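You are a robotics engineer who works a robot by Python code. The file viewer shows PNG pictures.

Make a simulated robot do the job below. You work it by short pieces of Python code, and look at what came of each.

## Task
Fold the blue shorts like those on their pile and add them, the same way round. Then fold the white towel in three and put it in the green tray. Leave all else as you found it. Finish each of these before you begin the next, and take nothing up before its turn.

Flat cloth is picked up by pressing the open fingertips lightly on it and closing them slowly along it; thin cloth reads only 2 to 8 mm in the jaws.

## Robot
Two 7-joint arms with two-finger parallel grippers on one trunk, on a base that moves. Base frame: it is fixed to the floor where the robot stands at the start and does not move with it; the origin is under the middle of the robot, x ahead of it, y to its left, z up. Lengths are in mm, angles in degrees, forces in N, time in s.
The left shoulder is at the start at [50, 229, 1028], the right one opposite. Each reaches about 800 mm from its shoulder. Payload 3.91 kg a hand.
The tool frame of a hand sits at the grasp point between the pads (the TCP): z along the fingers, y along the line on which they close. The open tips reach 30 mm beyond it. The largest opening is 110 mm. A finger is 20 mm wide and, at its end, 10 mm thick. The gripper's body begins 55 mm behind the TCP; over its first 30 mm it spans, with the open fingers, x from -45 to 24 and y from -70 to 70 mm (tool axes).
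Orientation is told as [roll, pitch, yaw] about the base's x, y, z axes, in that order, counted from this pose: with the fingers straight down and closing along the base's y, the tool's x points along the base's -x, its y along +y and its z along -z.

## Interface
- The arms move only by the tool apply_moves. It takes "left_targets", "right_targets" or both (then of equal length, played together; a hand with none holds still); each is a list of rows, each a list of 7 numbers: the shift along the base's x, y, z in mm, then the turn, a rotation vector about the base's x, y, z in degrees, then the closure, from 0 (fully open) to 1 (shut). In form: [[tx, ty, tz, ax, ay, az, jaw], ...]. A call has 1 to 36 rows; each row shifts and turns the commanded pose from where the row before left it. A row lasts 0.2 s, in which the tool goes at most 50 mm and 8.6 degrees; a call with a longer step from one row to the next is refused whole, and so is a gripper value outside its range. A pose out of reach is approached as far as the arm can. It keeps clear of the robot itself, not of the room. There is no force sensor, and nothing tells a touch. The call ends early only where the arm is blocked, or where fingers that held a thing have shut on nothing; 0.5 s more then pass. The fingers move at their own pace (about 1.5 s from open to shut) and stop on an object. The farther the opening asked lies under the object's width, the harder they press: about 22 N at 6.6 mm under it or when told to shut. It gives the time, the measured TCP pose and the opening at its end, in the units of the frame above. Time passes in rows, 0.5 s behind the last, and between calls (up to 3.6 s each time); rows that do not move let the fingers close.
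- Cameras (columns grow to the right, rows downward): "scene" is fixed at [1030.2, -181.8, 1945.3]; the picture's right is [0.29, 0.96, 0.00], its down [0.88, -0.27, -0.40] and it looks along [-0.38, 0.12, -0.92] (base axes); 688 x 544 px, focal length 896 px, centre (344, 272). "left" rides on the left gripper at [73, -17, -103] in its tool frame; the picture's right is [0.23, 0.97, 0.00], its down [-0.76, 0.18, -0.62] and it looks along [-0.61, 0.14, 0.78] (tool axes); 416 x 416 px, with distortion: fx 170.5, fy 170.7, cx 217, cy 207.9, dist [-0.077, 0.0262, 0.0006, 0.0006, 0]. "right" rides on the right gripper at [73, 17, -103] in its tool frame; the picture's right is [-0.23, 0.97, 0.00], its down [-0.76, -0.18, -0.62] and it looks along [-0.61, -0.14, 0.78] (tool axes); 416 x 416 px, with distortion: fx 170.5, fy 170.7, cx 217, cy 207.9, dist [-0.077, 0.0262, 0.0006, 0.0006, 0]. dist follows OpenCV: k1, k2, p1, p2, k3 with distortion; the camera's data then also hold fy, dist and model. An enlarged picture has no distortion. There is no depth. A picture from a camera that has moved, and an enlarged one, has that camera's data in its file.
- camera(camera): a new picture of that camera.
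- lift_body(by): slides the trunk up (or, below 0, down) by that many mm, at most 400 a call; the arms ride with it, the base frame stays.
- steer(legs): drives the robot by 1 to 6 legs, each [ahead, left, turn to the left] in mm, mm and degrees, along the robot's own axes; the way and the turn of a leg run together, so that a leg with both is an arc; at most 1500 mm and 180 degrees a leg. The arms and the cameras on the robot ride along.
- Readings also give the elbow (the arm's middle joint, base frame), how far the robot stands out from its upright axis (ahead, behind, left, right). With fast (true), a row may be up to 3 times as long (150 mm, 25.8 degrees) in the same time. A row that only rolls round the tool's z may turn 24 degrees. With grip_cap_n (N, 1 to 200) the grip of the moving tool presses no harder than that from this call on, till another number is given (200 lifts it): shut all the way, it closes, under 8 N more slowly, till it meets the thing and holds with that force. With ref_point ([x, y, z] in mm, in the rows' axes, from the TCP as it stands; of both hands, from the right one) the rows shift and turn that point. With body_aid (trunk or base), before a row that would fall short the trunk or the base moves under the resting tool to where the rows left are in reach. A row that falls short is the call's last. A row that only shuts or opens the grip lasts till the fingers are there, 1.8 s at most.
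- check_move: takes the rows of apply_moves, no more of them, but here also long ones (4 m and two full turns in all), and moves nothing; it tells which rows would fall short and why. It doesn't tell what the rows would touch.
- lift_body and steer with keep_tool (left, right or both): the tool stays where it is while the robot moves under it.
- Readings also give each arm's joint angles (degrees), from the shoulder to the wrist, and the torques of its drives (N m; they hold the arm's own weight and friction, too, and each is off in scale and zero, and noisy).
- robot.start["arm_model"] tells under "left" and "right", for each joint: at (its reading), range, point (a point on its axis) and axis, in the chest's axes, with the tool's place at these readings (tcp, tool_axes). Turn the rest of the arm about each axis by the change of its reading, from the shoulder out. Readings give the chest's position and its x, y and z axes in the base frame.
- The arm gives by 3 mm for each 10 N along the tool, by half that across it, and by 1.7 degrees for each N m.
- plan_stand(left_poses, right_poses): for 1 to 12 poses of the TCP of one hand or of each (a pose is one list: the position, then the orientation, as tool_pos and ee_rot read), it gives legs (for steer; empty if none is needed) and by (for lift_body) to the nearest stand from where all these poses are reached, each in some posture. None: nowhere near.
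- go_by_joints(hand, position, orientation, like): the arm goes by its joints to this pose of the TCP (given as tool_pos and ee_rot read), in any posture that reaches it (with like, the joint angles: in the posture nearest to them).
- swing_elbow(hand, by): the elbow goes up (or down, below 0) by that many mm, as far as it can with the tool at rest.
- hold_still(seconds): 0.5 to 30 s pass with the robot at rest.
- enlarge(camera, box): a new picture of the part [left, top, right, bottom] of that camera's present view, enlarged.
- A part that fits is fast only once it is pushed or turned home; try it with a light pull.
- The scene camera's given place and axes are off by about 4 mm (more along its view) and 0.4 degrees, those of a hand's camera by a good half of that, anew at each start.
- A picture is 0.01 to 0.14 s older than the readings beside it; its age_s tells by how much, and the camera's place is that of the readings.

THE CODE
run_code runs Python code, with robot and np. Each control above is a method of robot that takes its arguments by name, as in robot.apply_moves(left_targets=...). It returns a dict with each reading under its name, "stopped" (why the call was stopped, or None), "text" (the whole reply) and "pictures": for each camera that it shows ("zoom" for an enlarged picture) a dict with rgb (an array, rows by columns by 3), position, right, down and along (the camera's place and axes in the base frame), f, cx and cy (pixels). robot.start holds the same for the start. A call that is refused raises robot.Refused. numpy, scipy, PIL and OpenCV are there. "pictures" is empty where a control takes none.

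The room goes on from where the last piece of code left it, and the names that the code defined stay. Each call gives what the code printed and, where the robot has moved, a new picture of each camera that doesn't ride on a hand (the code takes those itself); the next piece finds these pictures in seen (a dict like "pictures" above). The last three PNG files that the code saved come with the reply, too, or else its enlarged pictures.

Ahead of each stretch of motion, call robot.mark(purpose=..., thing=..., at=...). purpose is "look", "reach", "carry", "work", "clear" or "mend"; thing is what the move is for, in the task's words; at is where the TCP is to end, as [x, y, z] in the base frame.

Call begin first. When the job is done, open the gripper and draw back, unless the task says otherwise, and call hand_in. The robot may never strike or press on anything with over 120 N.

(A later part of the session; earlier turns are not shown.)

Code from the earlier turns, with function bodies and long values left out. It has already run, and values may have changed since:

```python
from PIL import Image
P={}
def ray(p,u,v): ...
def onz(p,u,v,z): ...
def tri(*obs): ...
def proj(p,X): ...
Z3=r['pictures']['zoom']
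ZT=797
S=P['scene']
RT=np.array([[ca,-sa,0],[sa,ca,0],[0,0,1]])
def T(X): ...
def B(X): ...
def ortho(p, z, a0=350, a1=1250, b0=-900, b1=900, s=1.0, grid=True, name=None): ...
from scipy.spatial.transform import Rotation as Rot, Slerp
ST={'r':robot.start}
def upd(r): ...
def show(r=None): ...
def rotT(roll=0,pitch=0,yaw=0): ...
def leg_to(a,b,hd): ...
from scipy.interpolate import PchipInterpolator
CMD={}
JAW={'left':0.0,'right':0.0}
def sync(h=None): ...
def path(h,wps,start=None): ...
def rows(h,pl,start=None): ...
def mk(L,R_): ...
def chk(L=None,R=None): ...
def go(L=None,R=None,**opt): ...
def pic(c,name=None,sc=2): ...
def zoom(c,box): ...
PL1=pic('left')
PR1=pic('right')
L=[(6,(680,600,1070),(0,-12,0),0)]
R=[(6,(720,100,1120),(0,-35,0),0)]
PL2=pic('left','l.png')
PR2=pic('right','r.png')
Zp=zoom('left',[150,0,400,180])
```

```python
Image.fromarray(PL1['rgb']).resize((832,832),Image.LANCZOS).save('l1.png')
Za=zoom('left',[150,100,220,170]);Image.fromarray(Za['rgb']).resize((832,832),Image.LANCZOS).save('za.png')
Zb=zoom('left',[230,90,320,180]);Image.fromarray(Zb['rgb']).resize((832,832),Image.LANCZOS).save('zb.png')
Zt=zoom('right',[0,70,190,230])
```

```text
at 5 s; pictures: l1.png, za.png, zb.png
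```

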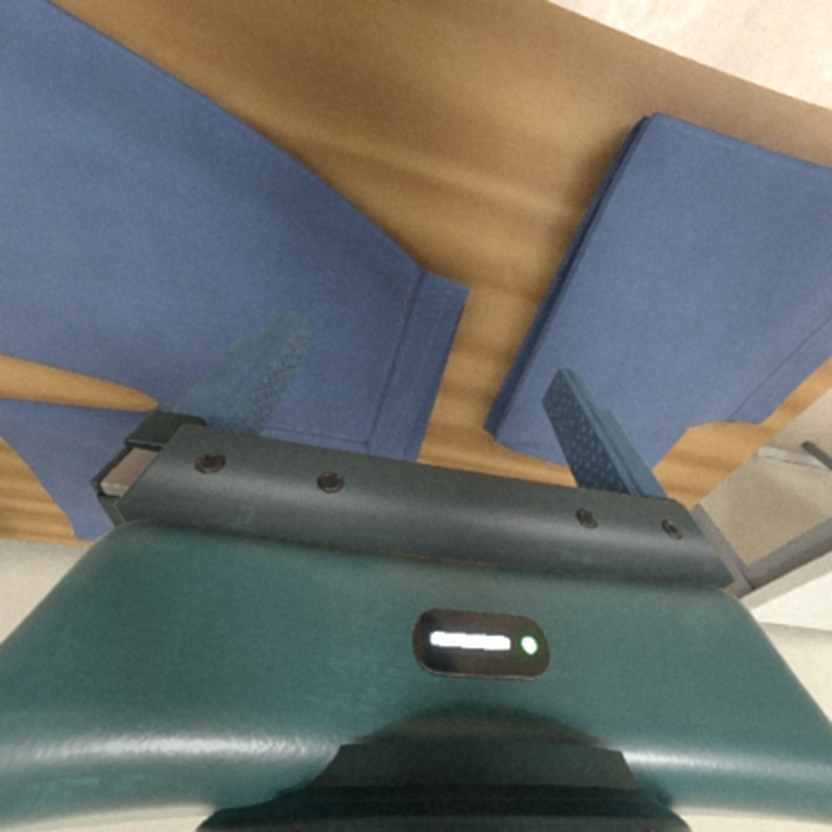

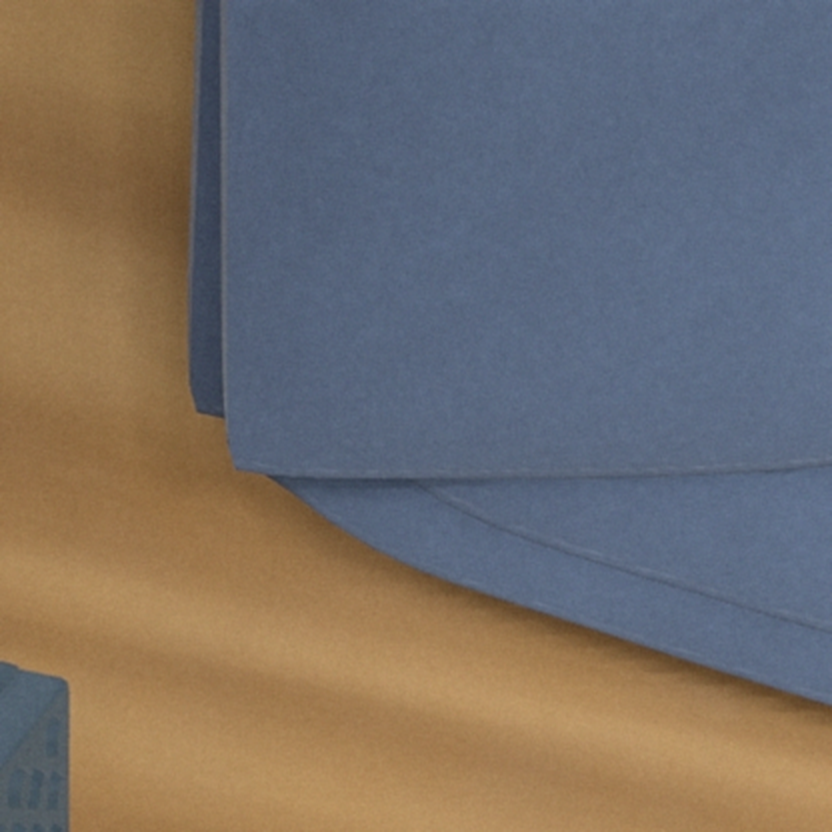

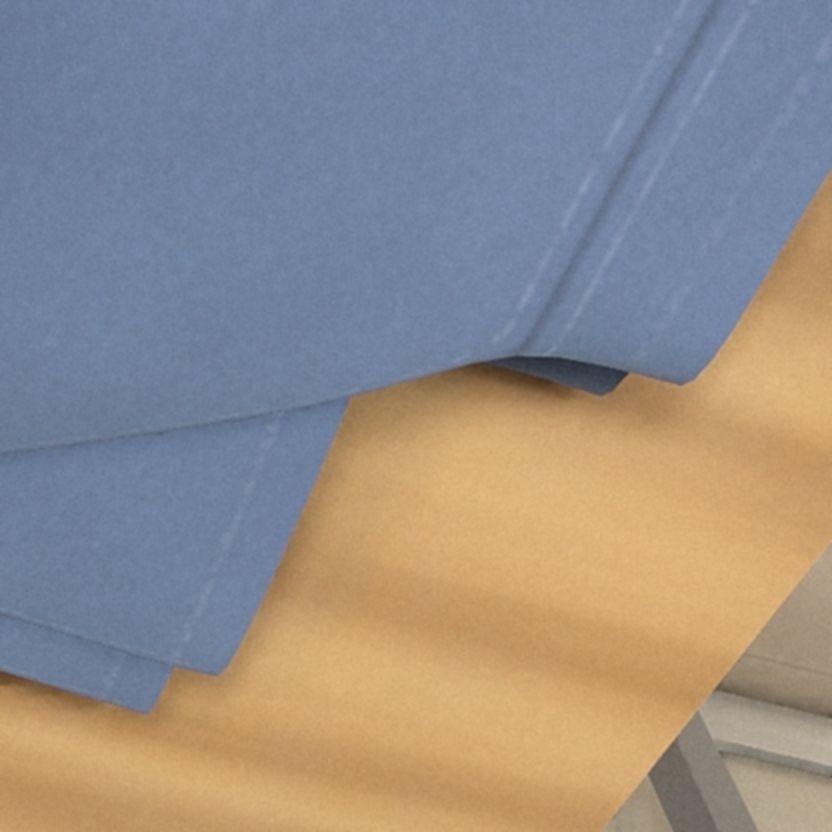

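```python
Image.fromarray(Zt['rgb']).resize((832,832),Image.LANCZOS).save('zt.png')
Zc=zoom('scene',[600,220,688,290]);Image.fromarray(Zc['rgb']).save('zc.png')
Zd=zoom('left',[70,10,170,130]);Image.fromarray(Zd['rgb']).resize((832,832),Image.LANCZOS).save('zd.png')
```

```text
at 5 s; pictures: zt.png, zc.png, zd.png
```

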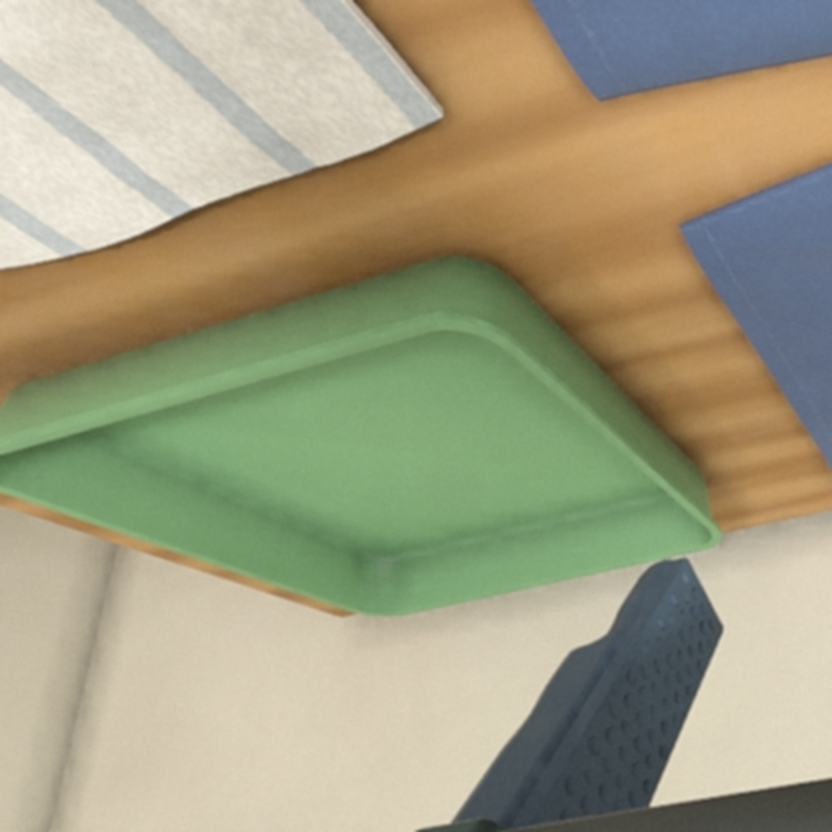

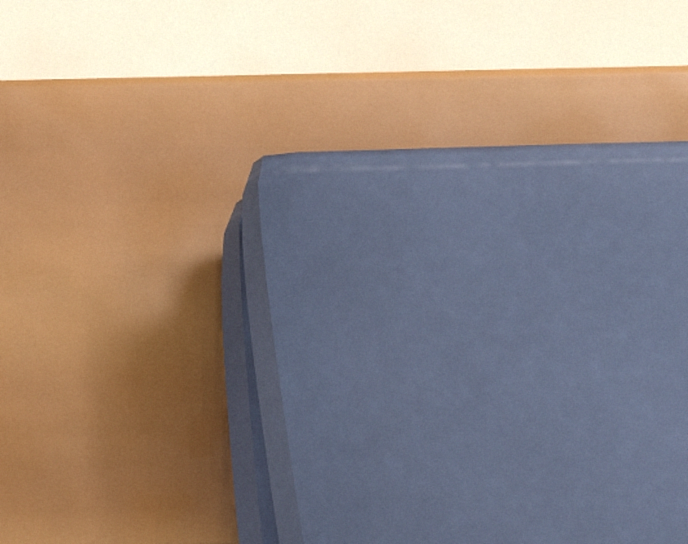

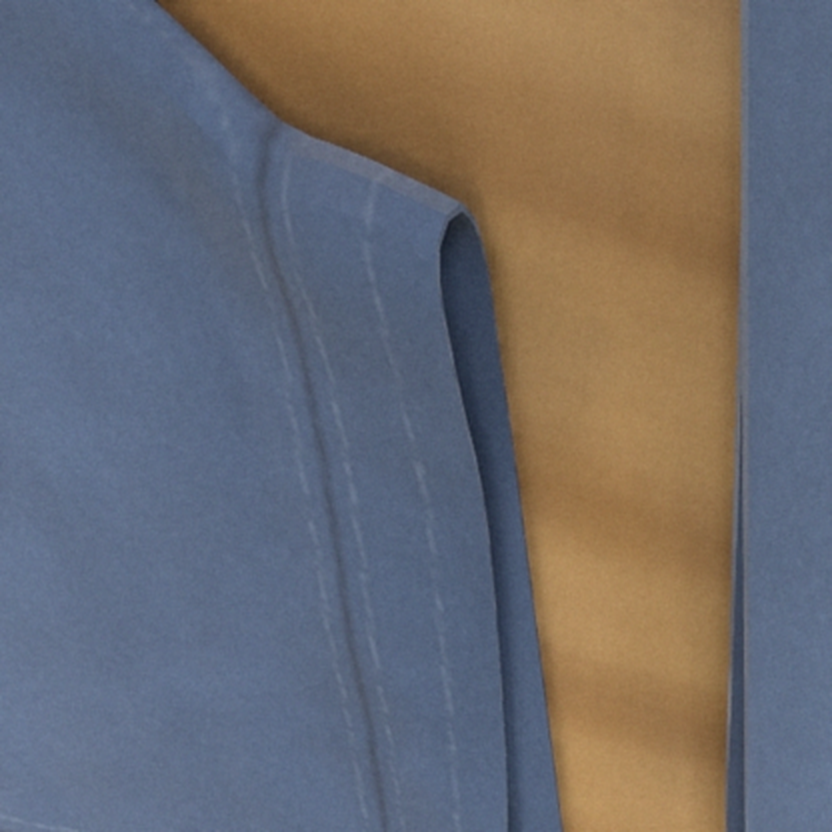

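```python
def triT(*o):
    X,e=tri(*o);return T(X).round(1),e
print('pile top far right',triT((Z3,540,294),(Za,120,235)),triT((PL1,249,220),(Za,120,235)))
print('pile low far right',triT((Z3,460,313),(Za,99,205)))
print('pile top near right',triT((Zc,268,157),(PL1,328.5,57)))
print('pile waist far',triT((Zb,344,191),(PL1,381,211)))
Zw=zoom('scene',[545,310,615,365]);
print('waist corner',triT((S,590,337),(Zd,229,105),(PL1,233.5,144.5)))
print('crotch',triT((S,377,493),(PR2,232,65)),triT((S,377,493),(PL2,7,120)))
print('hem in near',triT((S,228,469),(Zt,300,50)),'hem in far',triT((S,226,524),(Zt,341,113)))
print('towel far left',triT((S,174,458),(Zt,221,58)))
print('tray rim corner',triT((S,131,497),(Zt,228,159)))
print('hem near',triT((S,233.5,263.5),(P['right'],210,201.5)))
Image.fromarray(PR1['rgb']).resize((832,832),Image.LANCZOS).save('r1.png')
ortho(PL2,837,500,850,450,850,0.5,name='o3.png');ortho(PL1,837,450,850,450,850,0.5,name='o2.png');
```

```text
pile top far right (array([788.2, 511. , 825.2]), [4.6, 4.6]) (array([781.8, 508.7, 826.7]), [2.1, 2.1])
pile low far right (array([787.8, 499.6, 809. ]), [4.8, 4.8])
pile top near right (array([509.5, 521.3, 811.2]), [2.5, 2.5])
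pile waist far (array([695. , 768.2, 827.8]), [2.9, 2.9])
waist corner (array([646.8, 439.1, 809.4]), [5.3, 2.0, 3.6])
crotch (array([845.6, 151.2, 789.8]), [0.5, 0.5]) (array([843.4, 148.7, 799.2]), [4.5, 4.5])
hem in near (array([811.2, -39.1, 791.9]), [0.9, 0.9]) hem in far (array([880. , -38.7, 791.7]), [0.0, 0.0])
towel far left (array([ 796. , -108.6,  795.8]), [1.2, 1.2])
tray rim corner (array([ 852.2, -149.3,  847.7]), [2.5, 2.5])
hem near (array([526.1, -38.3, 798.8]), [0.1, 0.1])
at 5 s; pictures: r1.png, o3.png, o2.png
```

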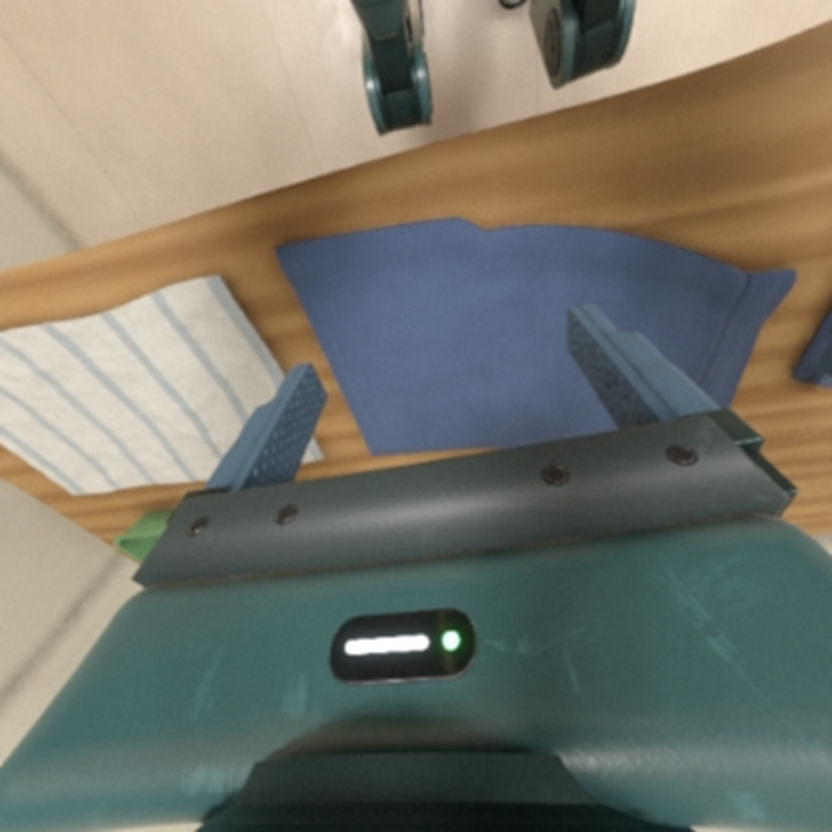

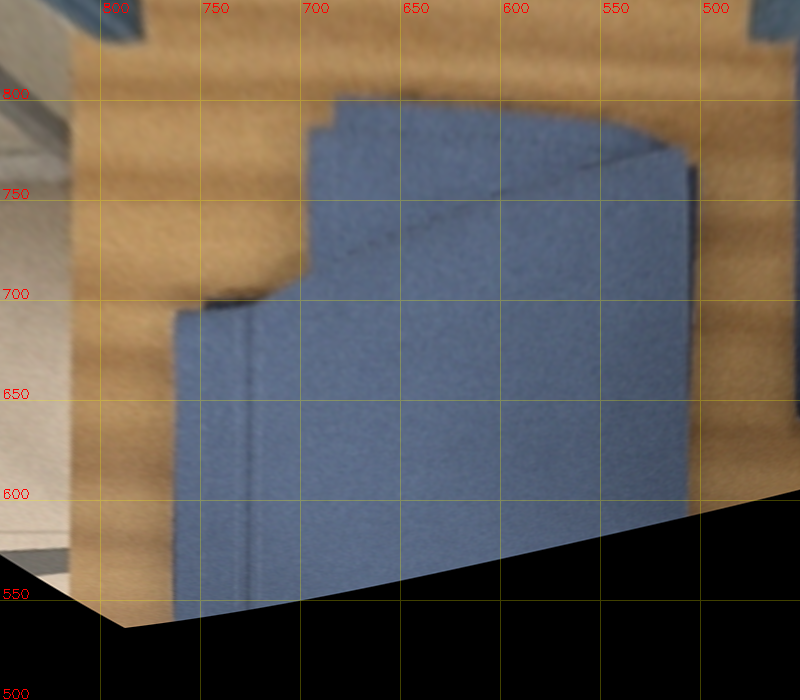

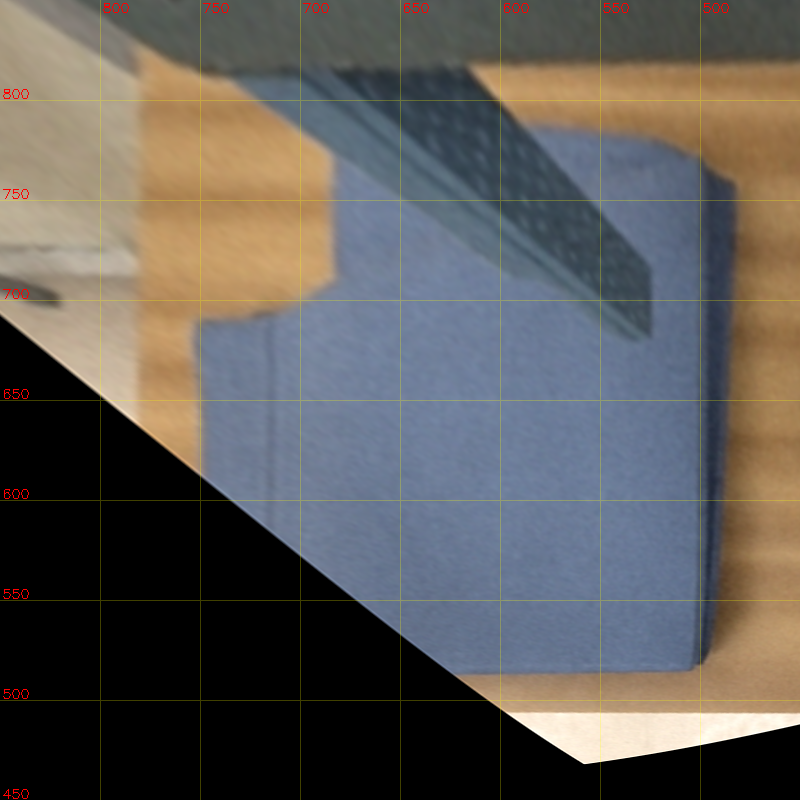

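```python
j40=1-40/110
L=[(7,(672,450,950),(0,-3,-55),j40),(5,(665,422,875),(0,0,-90),j40)]
R=[(7,(570,5,970),(0,-10,-55),j40),(5,(548,-16,875),(0,0,-90),j40)]
chk(L,R)
def tiltb(t,yaw=-90): # tilt about the table's b axis (t>0: fingers point back toward robot)
    return Rot.from_matrix(RT)*Rot.from_euler('y',t,degrees=True)*Rot.from_euler('z',yaw,degrees=True)
L2=L+[(1,(665,422,825),None,None),(1,(625,422,860),None,None),(2,(675,422,915),None,None),(3,(660,422,840),tiltb(25),None)]
R2=R+[(1,(548,-16,825),None,None),(1,(508,-16,860),None,None),(4,(655,-16,1015),None,None),(4,(775,-16,840),tiltb(25),None)]
chk(L2,R2)
```

```text
left_targets 12 max step 34.9 8.0
right_targets 12 max step 42.2 8.6
every row is in reach
left_targets 22 max step 53.2 8.3
right_targets 22 max step 80.0 8.6
every row is in reach
at 5 s; pictures: scene
```

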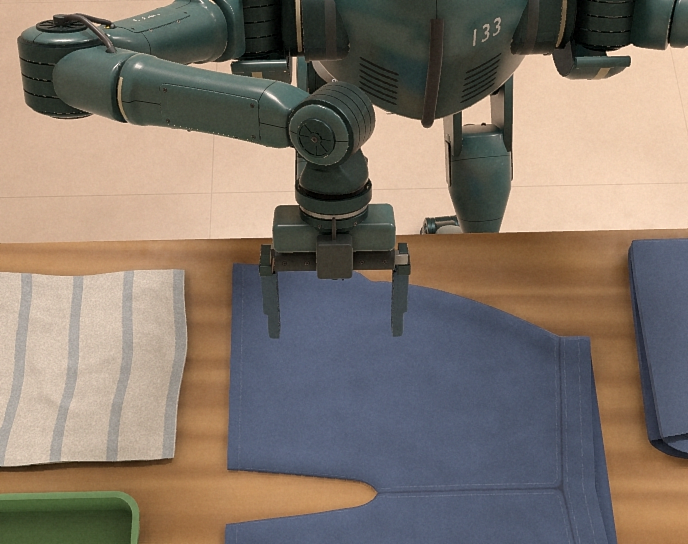

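```python
j45=1-45/110
L=[(8,(670,445,945),(0,-3,-58),j45),(5,(668,420,868),(0,0,-90),j45)]
R=[(8,(568,3,960),(0,-10,-58),j45),(5,(552,-14,862),(0,0,-90),j45)]
robot.mark(purpose='reach',thing='blue shorts',at=B([552,-14,826]).tolist())
go(L,R)
PL3=pic('left','l.png');PR3=pic('right','r.png')
```

```text
t 7.9 stopped: None
left T [668.1 419.5 867.8] rpyT [  0.   0. -90.] w 45.5 q [100.3, 46.8, -97.4, 108.0, 96.7, -88.0, -30.0] elb [ 501.  669. 1066.]
right T [552.2 -13.7 862.2] rpyT [  0.1   0.  -90. ] w 44.8 q [119.2, 66.2, -116.5, 135.4, -81.7, 82.3, -23.4] elb [ 415. -278. 1089.]
base T [229.9 225.4] hd 0.4 chest [ 232.  224. 1028.] out [500.0, 300.0, 500.0, 570.0]
at 8 s; pictures: scene, l.png, r.png
```

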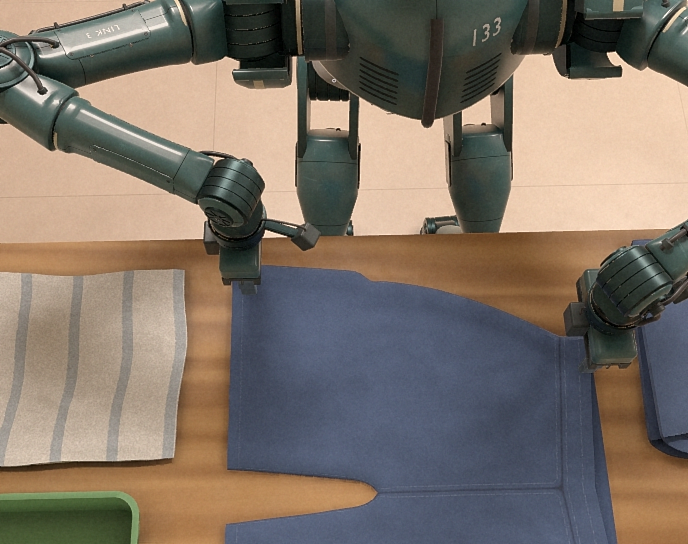

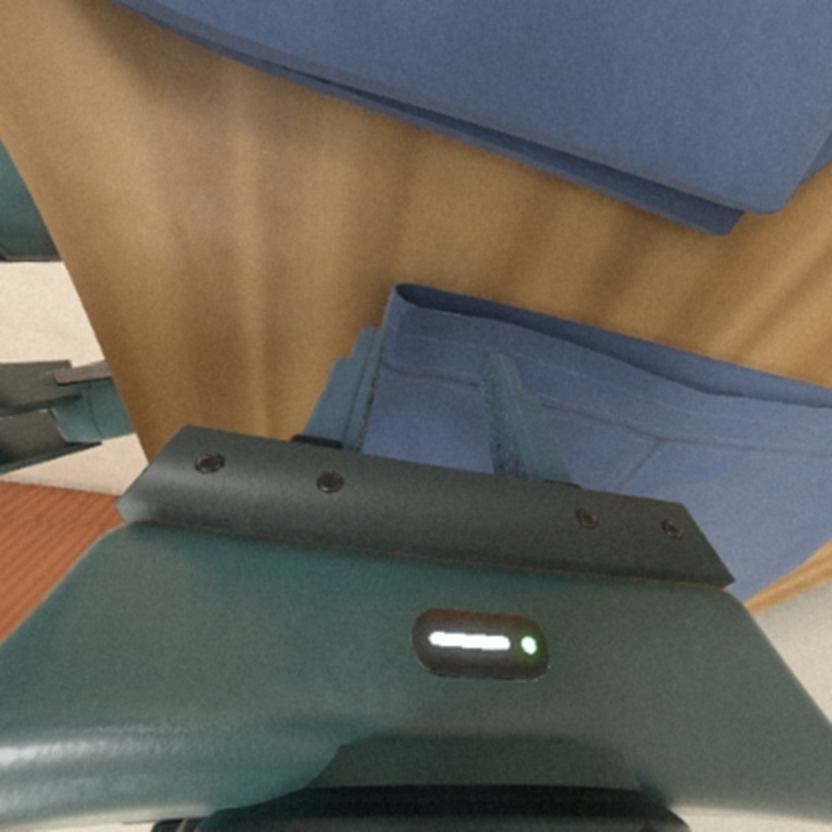

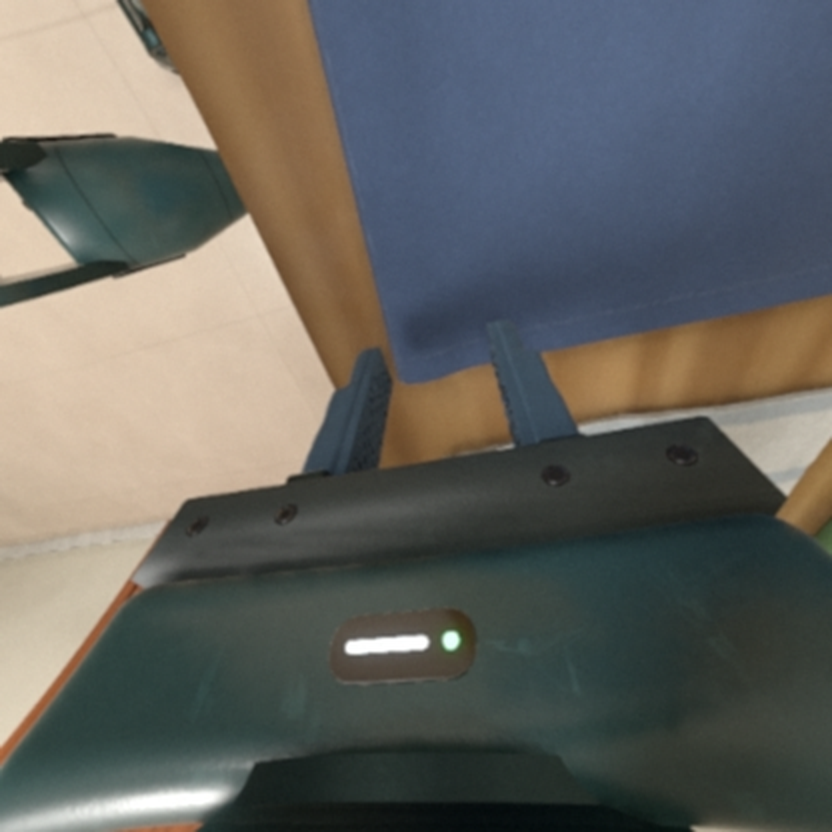

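```python
ZR=zoom('right',[160,140,270,220]);ZL=zoom('left',[160,120,270,200])
Image.fromarray(ZR['rgb']).resize((832,832),Image.LANCZOS).save('r.png');Image.fromarray(ZL['rgb']).resize((832,832),Image.LANCZOS).save('l.png')
print('hem near',triT((PR3,202,191),(PR1,138.5,123.5)),triT((PR3,202,191),(P['right'],210,201.5)),triT((PR3,202,191),(S,233.5,263.5)))
print('waist',triT((PL3,199,143),(Zd,229,105)),triT((PL3,199,143),(PL1,233.5,144.5)))
print('pile top far',triT((PL3,388,105),(Za,120,235)),'low',triT((PL3,362,117),(Za,99,205)))
for z in (790,795,800):
    print(z,'edge R3',[T(onz(PR3,u/2,v/2,z))[0].round(1) for u,v in [(142,0),(217,150),(335,388)]],'edge L3',[T(onz(PL3,u/2,v/2,z))[0].round(1) for u,v in [(0,140),(62,262),(147,458)]],'S',T(onz(S,344,236.3,z))[0].round(1),
      'R1',[T(onz(PR1,u/2,v/2,z))[0].round(1) for u,v in [(0,271),(400,151),(832,28)]],'L1',[T(onz(PL1,u/2,v/2,z))[0].round(1) for u,v in [(548,0),(832,110)]])
```

```text
hem near (array([526. , -43. , 792.2]), [2.2, 2.2]) (array([527.5, -39.8, 798.7]), [1.7, 1.7]) (array([529.7, -37.2, 806.1]), [0.3, 0.3])
waist (array([645.8, 438.7, 811.5]), [0.6, 0.6]) (array([646.1, 436.9, 804.6]), [0.3, 0.3])
pile top far (array([788.4, 506.6, 818.1]), [1.0, 1.0]) low (array([788.2, 494.8, 801.1]), [1.0, 1.0])
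790 edge R3 [np.float64(482.3), np.float64(481.6), np.float64(483.0)] edge L3 [np.float64(472.9), np.float64(472.6), np.float64(472.9)] S 482.9 R1 [np.float64(480.9), np.float64(480.3), np.float64(485.0)] L1 [np.float64(479.6), np.float64(480.7)]
795 edge R3 [np.float64(484.8), np.float64(484.1), np.float64(485.4)] edge L3 [np.float64(477.9), np.float64(477.5), np.float64(477.9)] S 485.4 R1 [np.float64(481.0), np.float64(480.4), np.float64(485.1)] L1 [np.float64(481.1), np.float64(482.1)]
800 edge R3 [np.float64(487.2), np.float64(486.6), np.float64(487.9)] edge L3 [np.float64(482.8), np.float64(482.5), np.float64(482.8)] S 487.8 R1 [np.float64(481.2), np.float64(480.6), np.float64(485.2)] L1 [np.float64(482.5), np.float64(483.6)]
at 8 s; pictures: r.png, l.png
```

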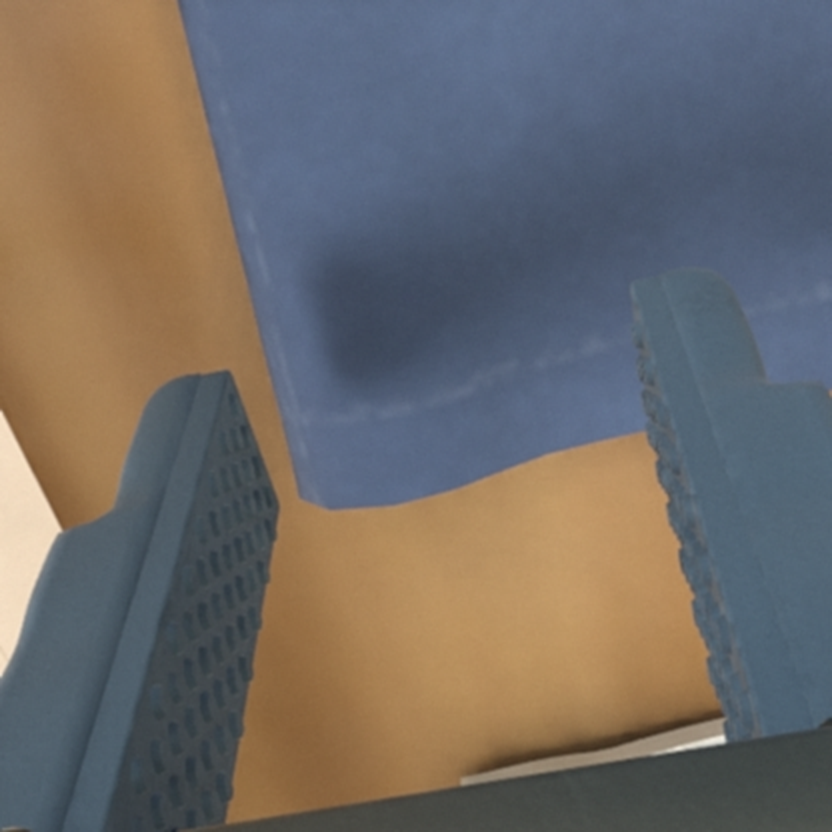

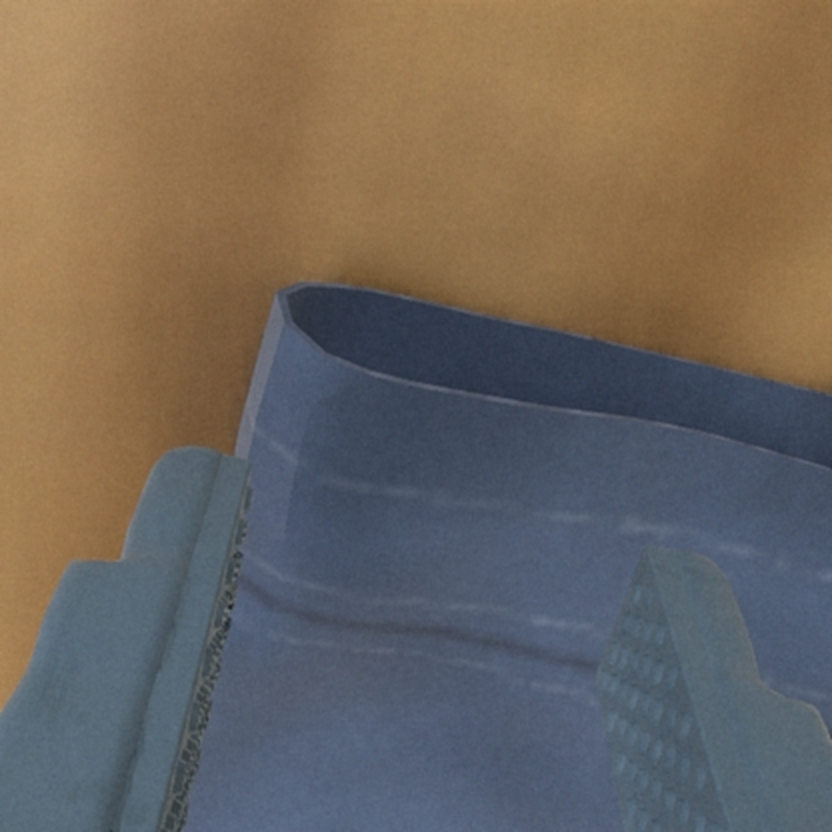

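```python
def tq(r=None):
    r=r or ST['r']
    for h in ('left','right'): print(h,'tq',r[h+'_joint torques'],'cmd',CMD[h][0].round(1))
tq()
L=[(2,(663,420,838),None,None),(2,(663,420,827),None,None)]
R=[(2,(545,-16,836),None,None),(2,(545,-16,827),None,None)]
go(L,R);tq()
def both(bl=(150,110,290,230),br=(150,110,290,230),name='h.png'):
    a=zoom('left',bl);b=zoom('right',br)
    im=np.hstack([a['rgb'],b['rgb']]);Image.fromarray(im).resize((1500,750),Image.LANCZOS).save(name)
    return a,b
ZL4,ZR4=both()
```

```text
left tq [12.68, 0.27, 4.45, -1.51, -0.06, -0.03, -0.01] cmd [668. 420. 868.]
right tq [8.22, -3.35, 5.18, -0.11, 0.26, 0.26, -0.18] cmd [552. -14. 862.]
t 9.0 stopped: None
left T [663.3 419.7 831.1] rpyT [  0.5  -0.1 -90. ] w 45.1 q [97.1, 47.4, -100.4, 109.6, 92.5, -83.3, -29.0] elb [ 500.  671. 1053.]
right T [545.  -15.2 829. ] rpyT [  0.4   0.  -89.9] w 44.8 q [114.2, 67.0, -119.2, 137.1, -88.8, 78.6, -21.8] elb [ 417. -281. 1077.]
base T [229.8 225.4] hd 0.4 chest [ 231.  225. 1029.] out [490.0, 300.0, 510.0, 570.0]
left tq [8.59, -1.06, 1.32, -1.66, -0.11, 0.41, 0.04] cmd [663. 420. 827.]
right tq [6.0, -1.95, 3.33, 1.15, 0.18, 0.04, -0.11] cmd [545. -16. 827.]
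at 9 s; pictures: scene, h.png
```

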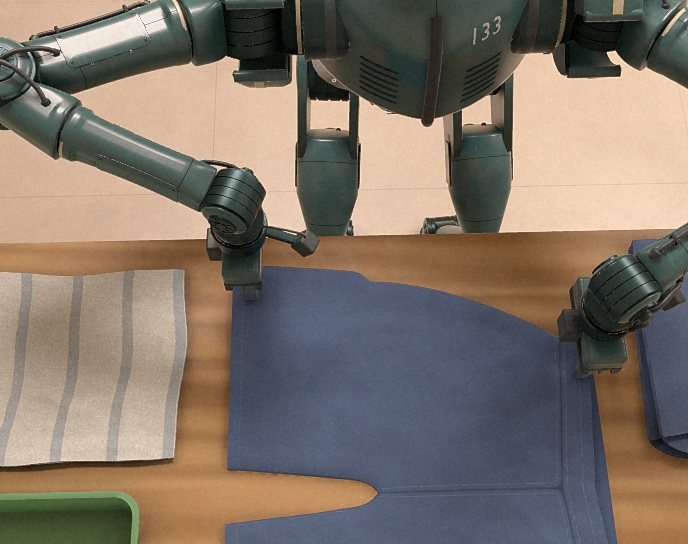

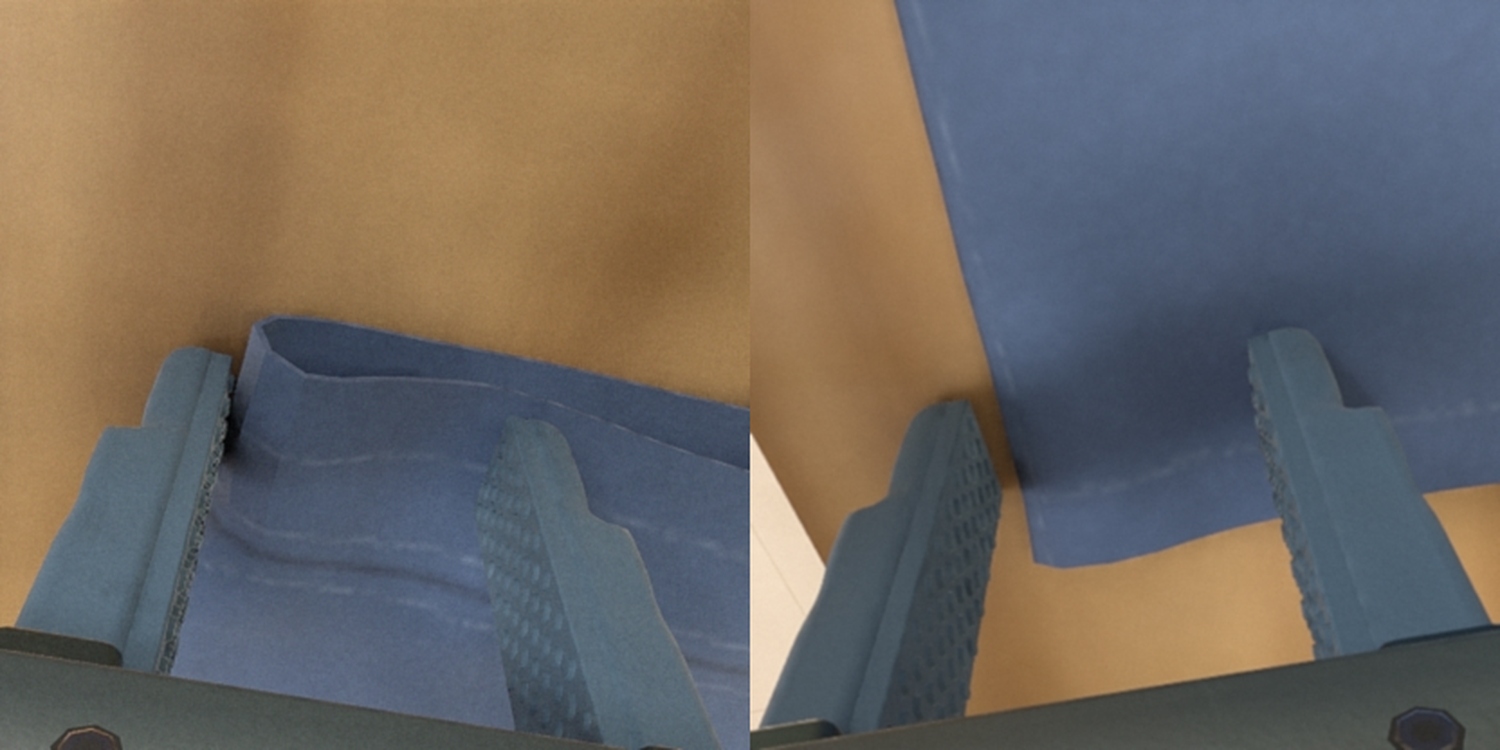

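```python
robot.mark(purpose='work',thing='blue shorts',at=B([545,-16,827]).tolist())
L=[(1,(663,420,828.5),None,JAW['left']+0.04),(9,(663,420,828),None,1.0),(1,None,None,1.0)]
R=[(1,None,None,JAW['right']+0.04),(9,(545,-16,826.5),None,1.0),(1,None,None,1.0)]
go(L,R);tq()
ZL4,ZR4=both()
```

```text
t 17.9 stopped: None
left T [664.4 419.2 831.5] rpyT [  0.8   0.  -90.2] w 7.0 q [97.1, 47.3, -100.2, 109.6, 92.3, -83.3, -28.9] elb [ 501.  671. 1053.]
right T [546.3 -15.  830. ] rpyT [  0.5   0.1 -90. ] w 5.6 q [114.3, 67.0, -118.9, 136.9, -88.6, 78.7, -21.9] elb [ 416. -281. 1077.]
base T [230.  225.3] hd 0.4 chest [ 232.  225. 1029.] out [490.0, 300.0, 510.0, 570.0]
left tq [9.11, 0.28, 1.43, -0.92, 0.31, -0.58, 0.06] cmd [663. 420. 828.]
right tq [5.11, -1.66, 2.57, 0.78, 0.28, 0.65, -0.14] cmd [545.  -16.  826.5]
at 18 s; pictures: scene, h.png
```

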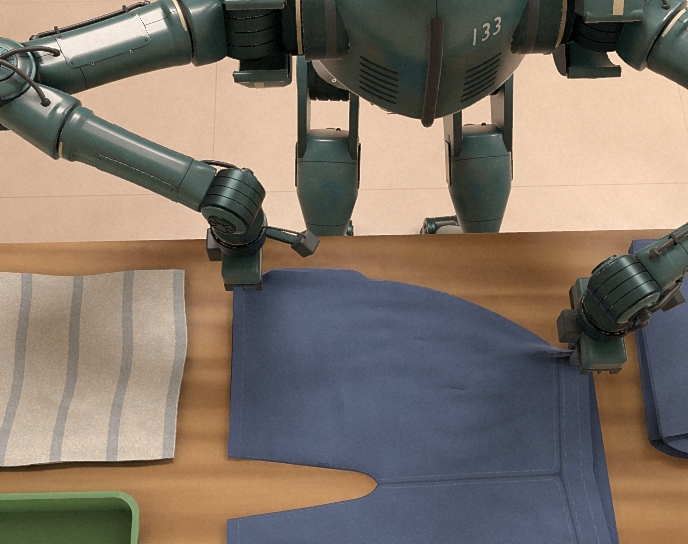

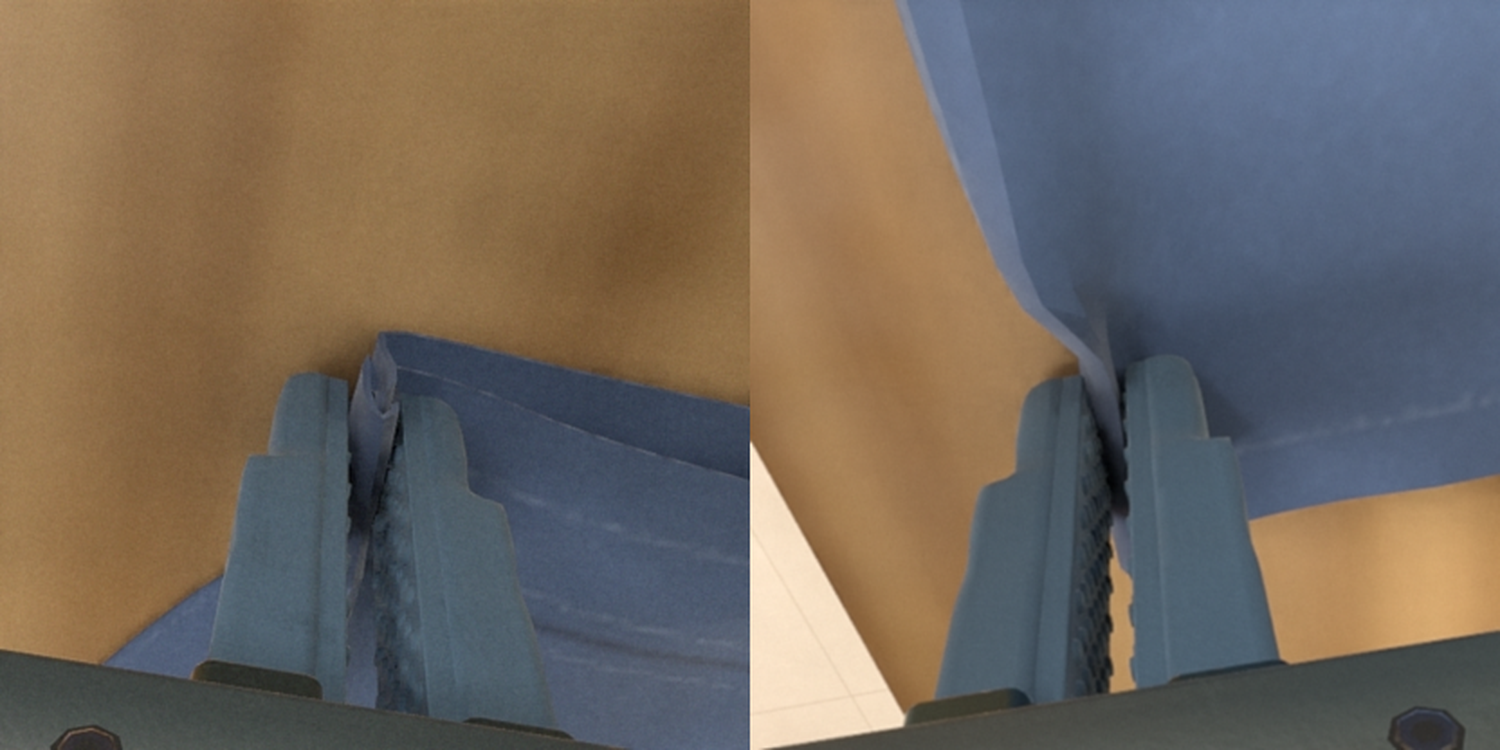

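```python
robot.mark(purpose='work',thing='blue shorts',at=B([310,-16,862]).tolist())
L=[(4,(650,420,862),None,1.0)]
R=[(4,(532,-16,862),None,1.0)]
go(L,R)
def steer(legs,**kw):
    x0,y0,h0=ST['r']['robot x, y, heading']
    r=upd(robot.steer(legs=legs,**kw));sync();show();return r
if ST['r']['left_width']>2.5 and ST['r']['right_width']>2.5:
    steer([[-215,0,0]])
PL5=pic('left');PR5=pic('right')
Image.fromarray(np.hstack([PL5['rgb'],PR5['rgb']])).resize((1500,750),Image.LANCZOS).save('h.png')
S5=pic('scene');ortho(S5,799,250,950,-200,700,0.8,name='o1.png');
```

```text
t 19.1 stopped: None
left T [650.7 419.2 862. ] rpyT [  0.2   0.2 -90.1] w 6.6 q [100.0, 48.5, -97.8, 112.4, 95.8, -87.3, -27.5] elb [ 495.  676. 1065.]
right T [532.6 -15.6 862.4] rpyT [  0.1   0.1 -90.1] w 2.8 q [118.5, 69.2, -115.0, 139.4, -82.2, 83.7, -21.6] elb [ 403. -286. 1082.]
base T [230.  225.3] hd 0.4 chest [ 232.  225. 1029.] out [480.0, 300.0, 510.0, 580.0]
t 21.0 stopped: None
left T [436.5 417.4 862. ] rpyT [  0.2   0.2 -90.1] w 6.6 q [100.0, 48.5, -97.9, 112.3, 95.8, -87.3, -27.5] elb [ 280.  674. 1064.]
right T [318.5 -17.3 862.3] rpyT [ -0.    0.1 -90. ] w 2.8 q [118.4, 69.1, -115.0, 139.4, -82.3, 83.7, -21.6] elb [ 191. -288. 1082.]
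base T [ 17.3 224.2] hd 0.8 chest [  18.  222. 1029.] out [480.0, 300.0, 510.0, 570.0]
at 21 s; pictures: scene, h.png, o1.png
```

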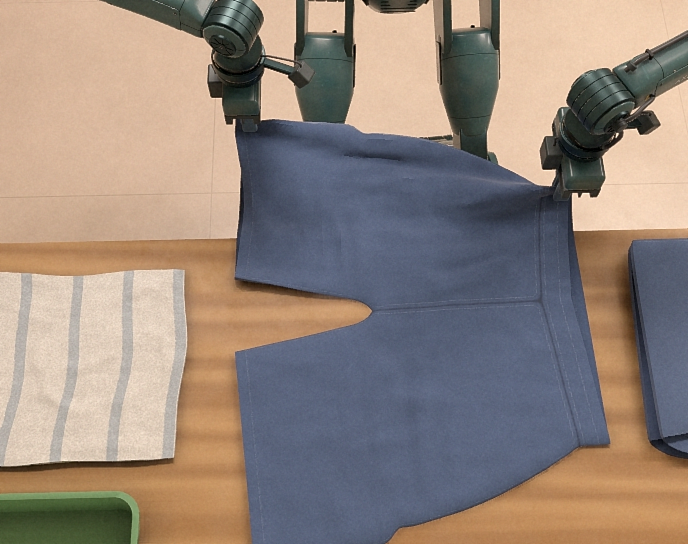

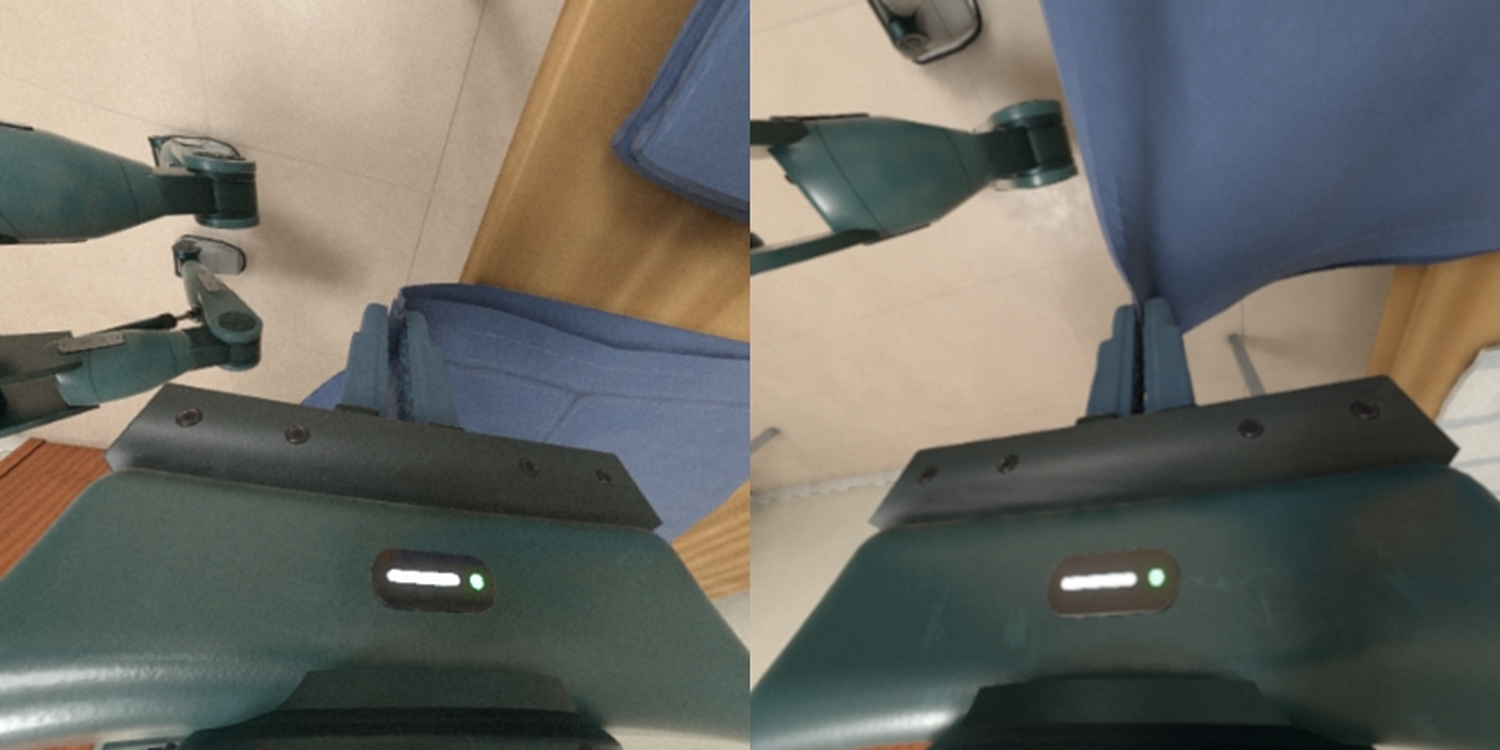

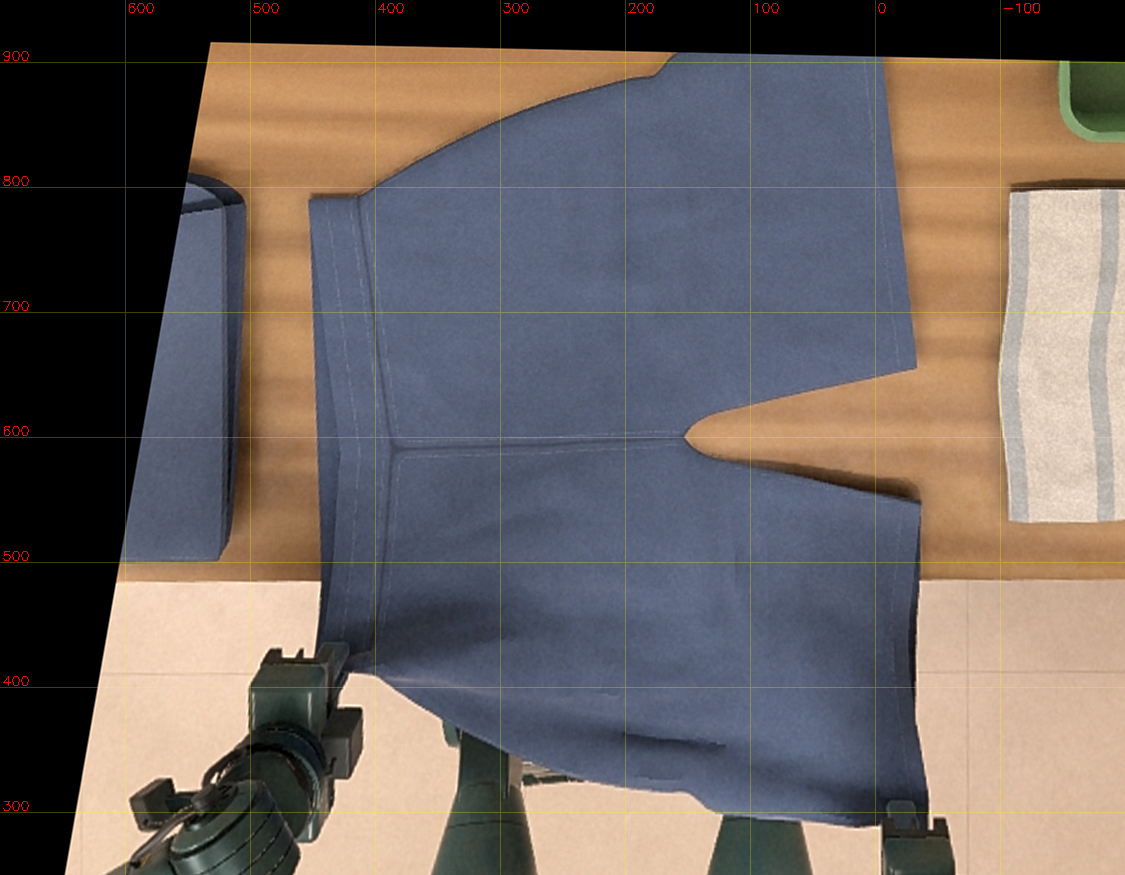

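```python
L1=[(4,(465,419,925),None,1.0),(5,(545,421,978),None,1.0)]
R1=[(4,(385,-10,990),None,1.0),(5,(545,0,1100),None,1.0)]
chk(L1,R1)
# emulate the base's advance by 240 with the tools at rest, then the way down (base 330 further in all)
L2=L1+[(6,(545-240,421,978),None,1.0),(5,(720-330,425,930),tiltb(10),None),(5,(768-330,427,845),tiltb(20),None)]
R2=R1+[(6,(545-240,0,1100),None,1.0),(5,(810-330,12,1025),tiltb(10),None),(5,(922-330,20,845),tiltb(15),None)]
chk(L2,R2)
```

```text
left_targets 9 max step 21.8 0.0
right_targets 9 max step 43.0 0.0
every row is in reach
left_targets 25 max step 57.8 2.0
right_targets 25 max step 57.8 2.0
every row is in reach
at 21 s; pictures: scene
```

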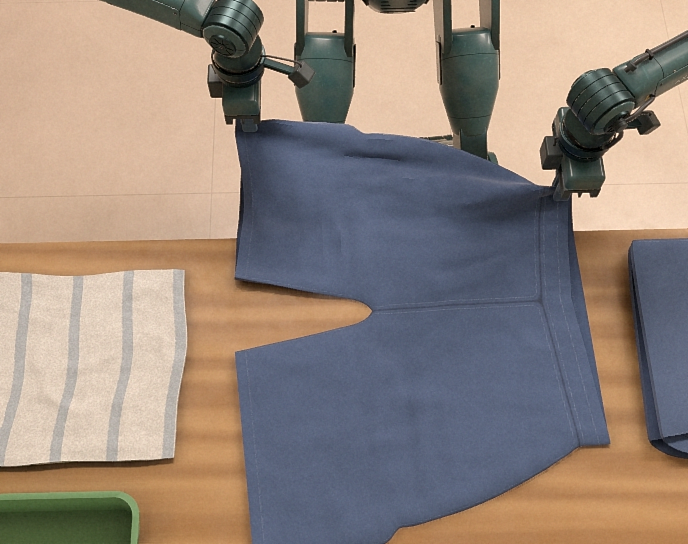

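```python
robot.mark(purpose='work',thing='blue shorts',at=B([545,0,1100]).tolist())
L1=[(5,(465,419,925),None,1.0),(6,(545,421,978),None,1.0)]
R1=[(5,(385,-10,990),None,1.0),(6,(545,0,1100),None,1.0)]
go(L1,R1)
def hands(name='h.png'):
    a=pic('left');b=pic('right')
    Image.fromarray(np.hstack([a['rgb'],b['rgb']])).resize((1500,750),Image.LANCZOS).save(name);return a,b
PL6,PR6=hands()
```

```text
t 24.3 stopped: None
left T [545.8 422.7 978.2] rpyT [  0.2   0.4 -90. ] w 6.6 q [108.1, 33.8, -93.1, 77.4, 102.8, -100.2, -46.5] elb [ 319.  611. 1111.]
right T [5.4510e+02 3.0000e-01 1.0998e+03] rpyT [ -0.1   0.3 -90.1] w 2.8 q [125.7, 30.1, -103.6, 62.6, -64.4, 108.3, -56.1] elb [ 301. -141. 1187.]
base T [ 17.3 221. ] hd 0.5 chest [  18.  222. 1028.] out [590.0, 300.0, 450.0, 430.0]
at 25 s; pictures: scene, h.png
```

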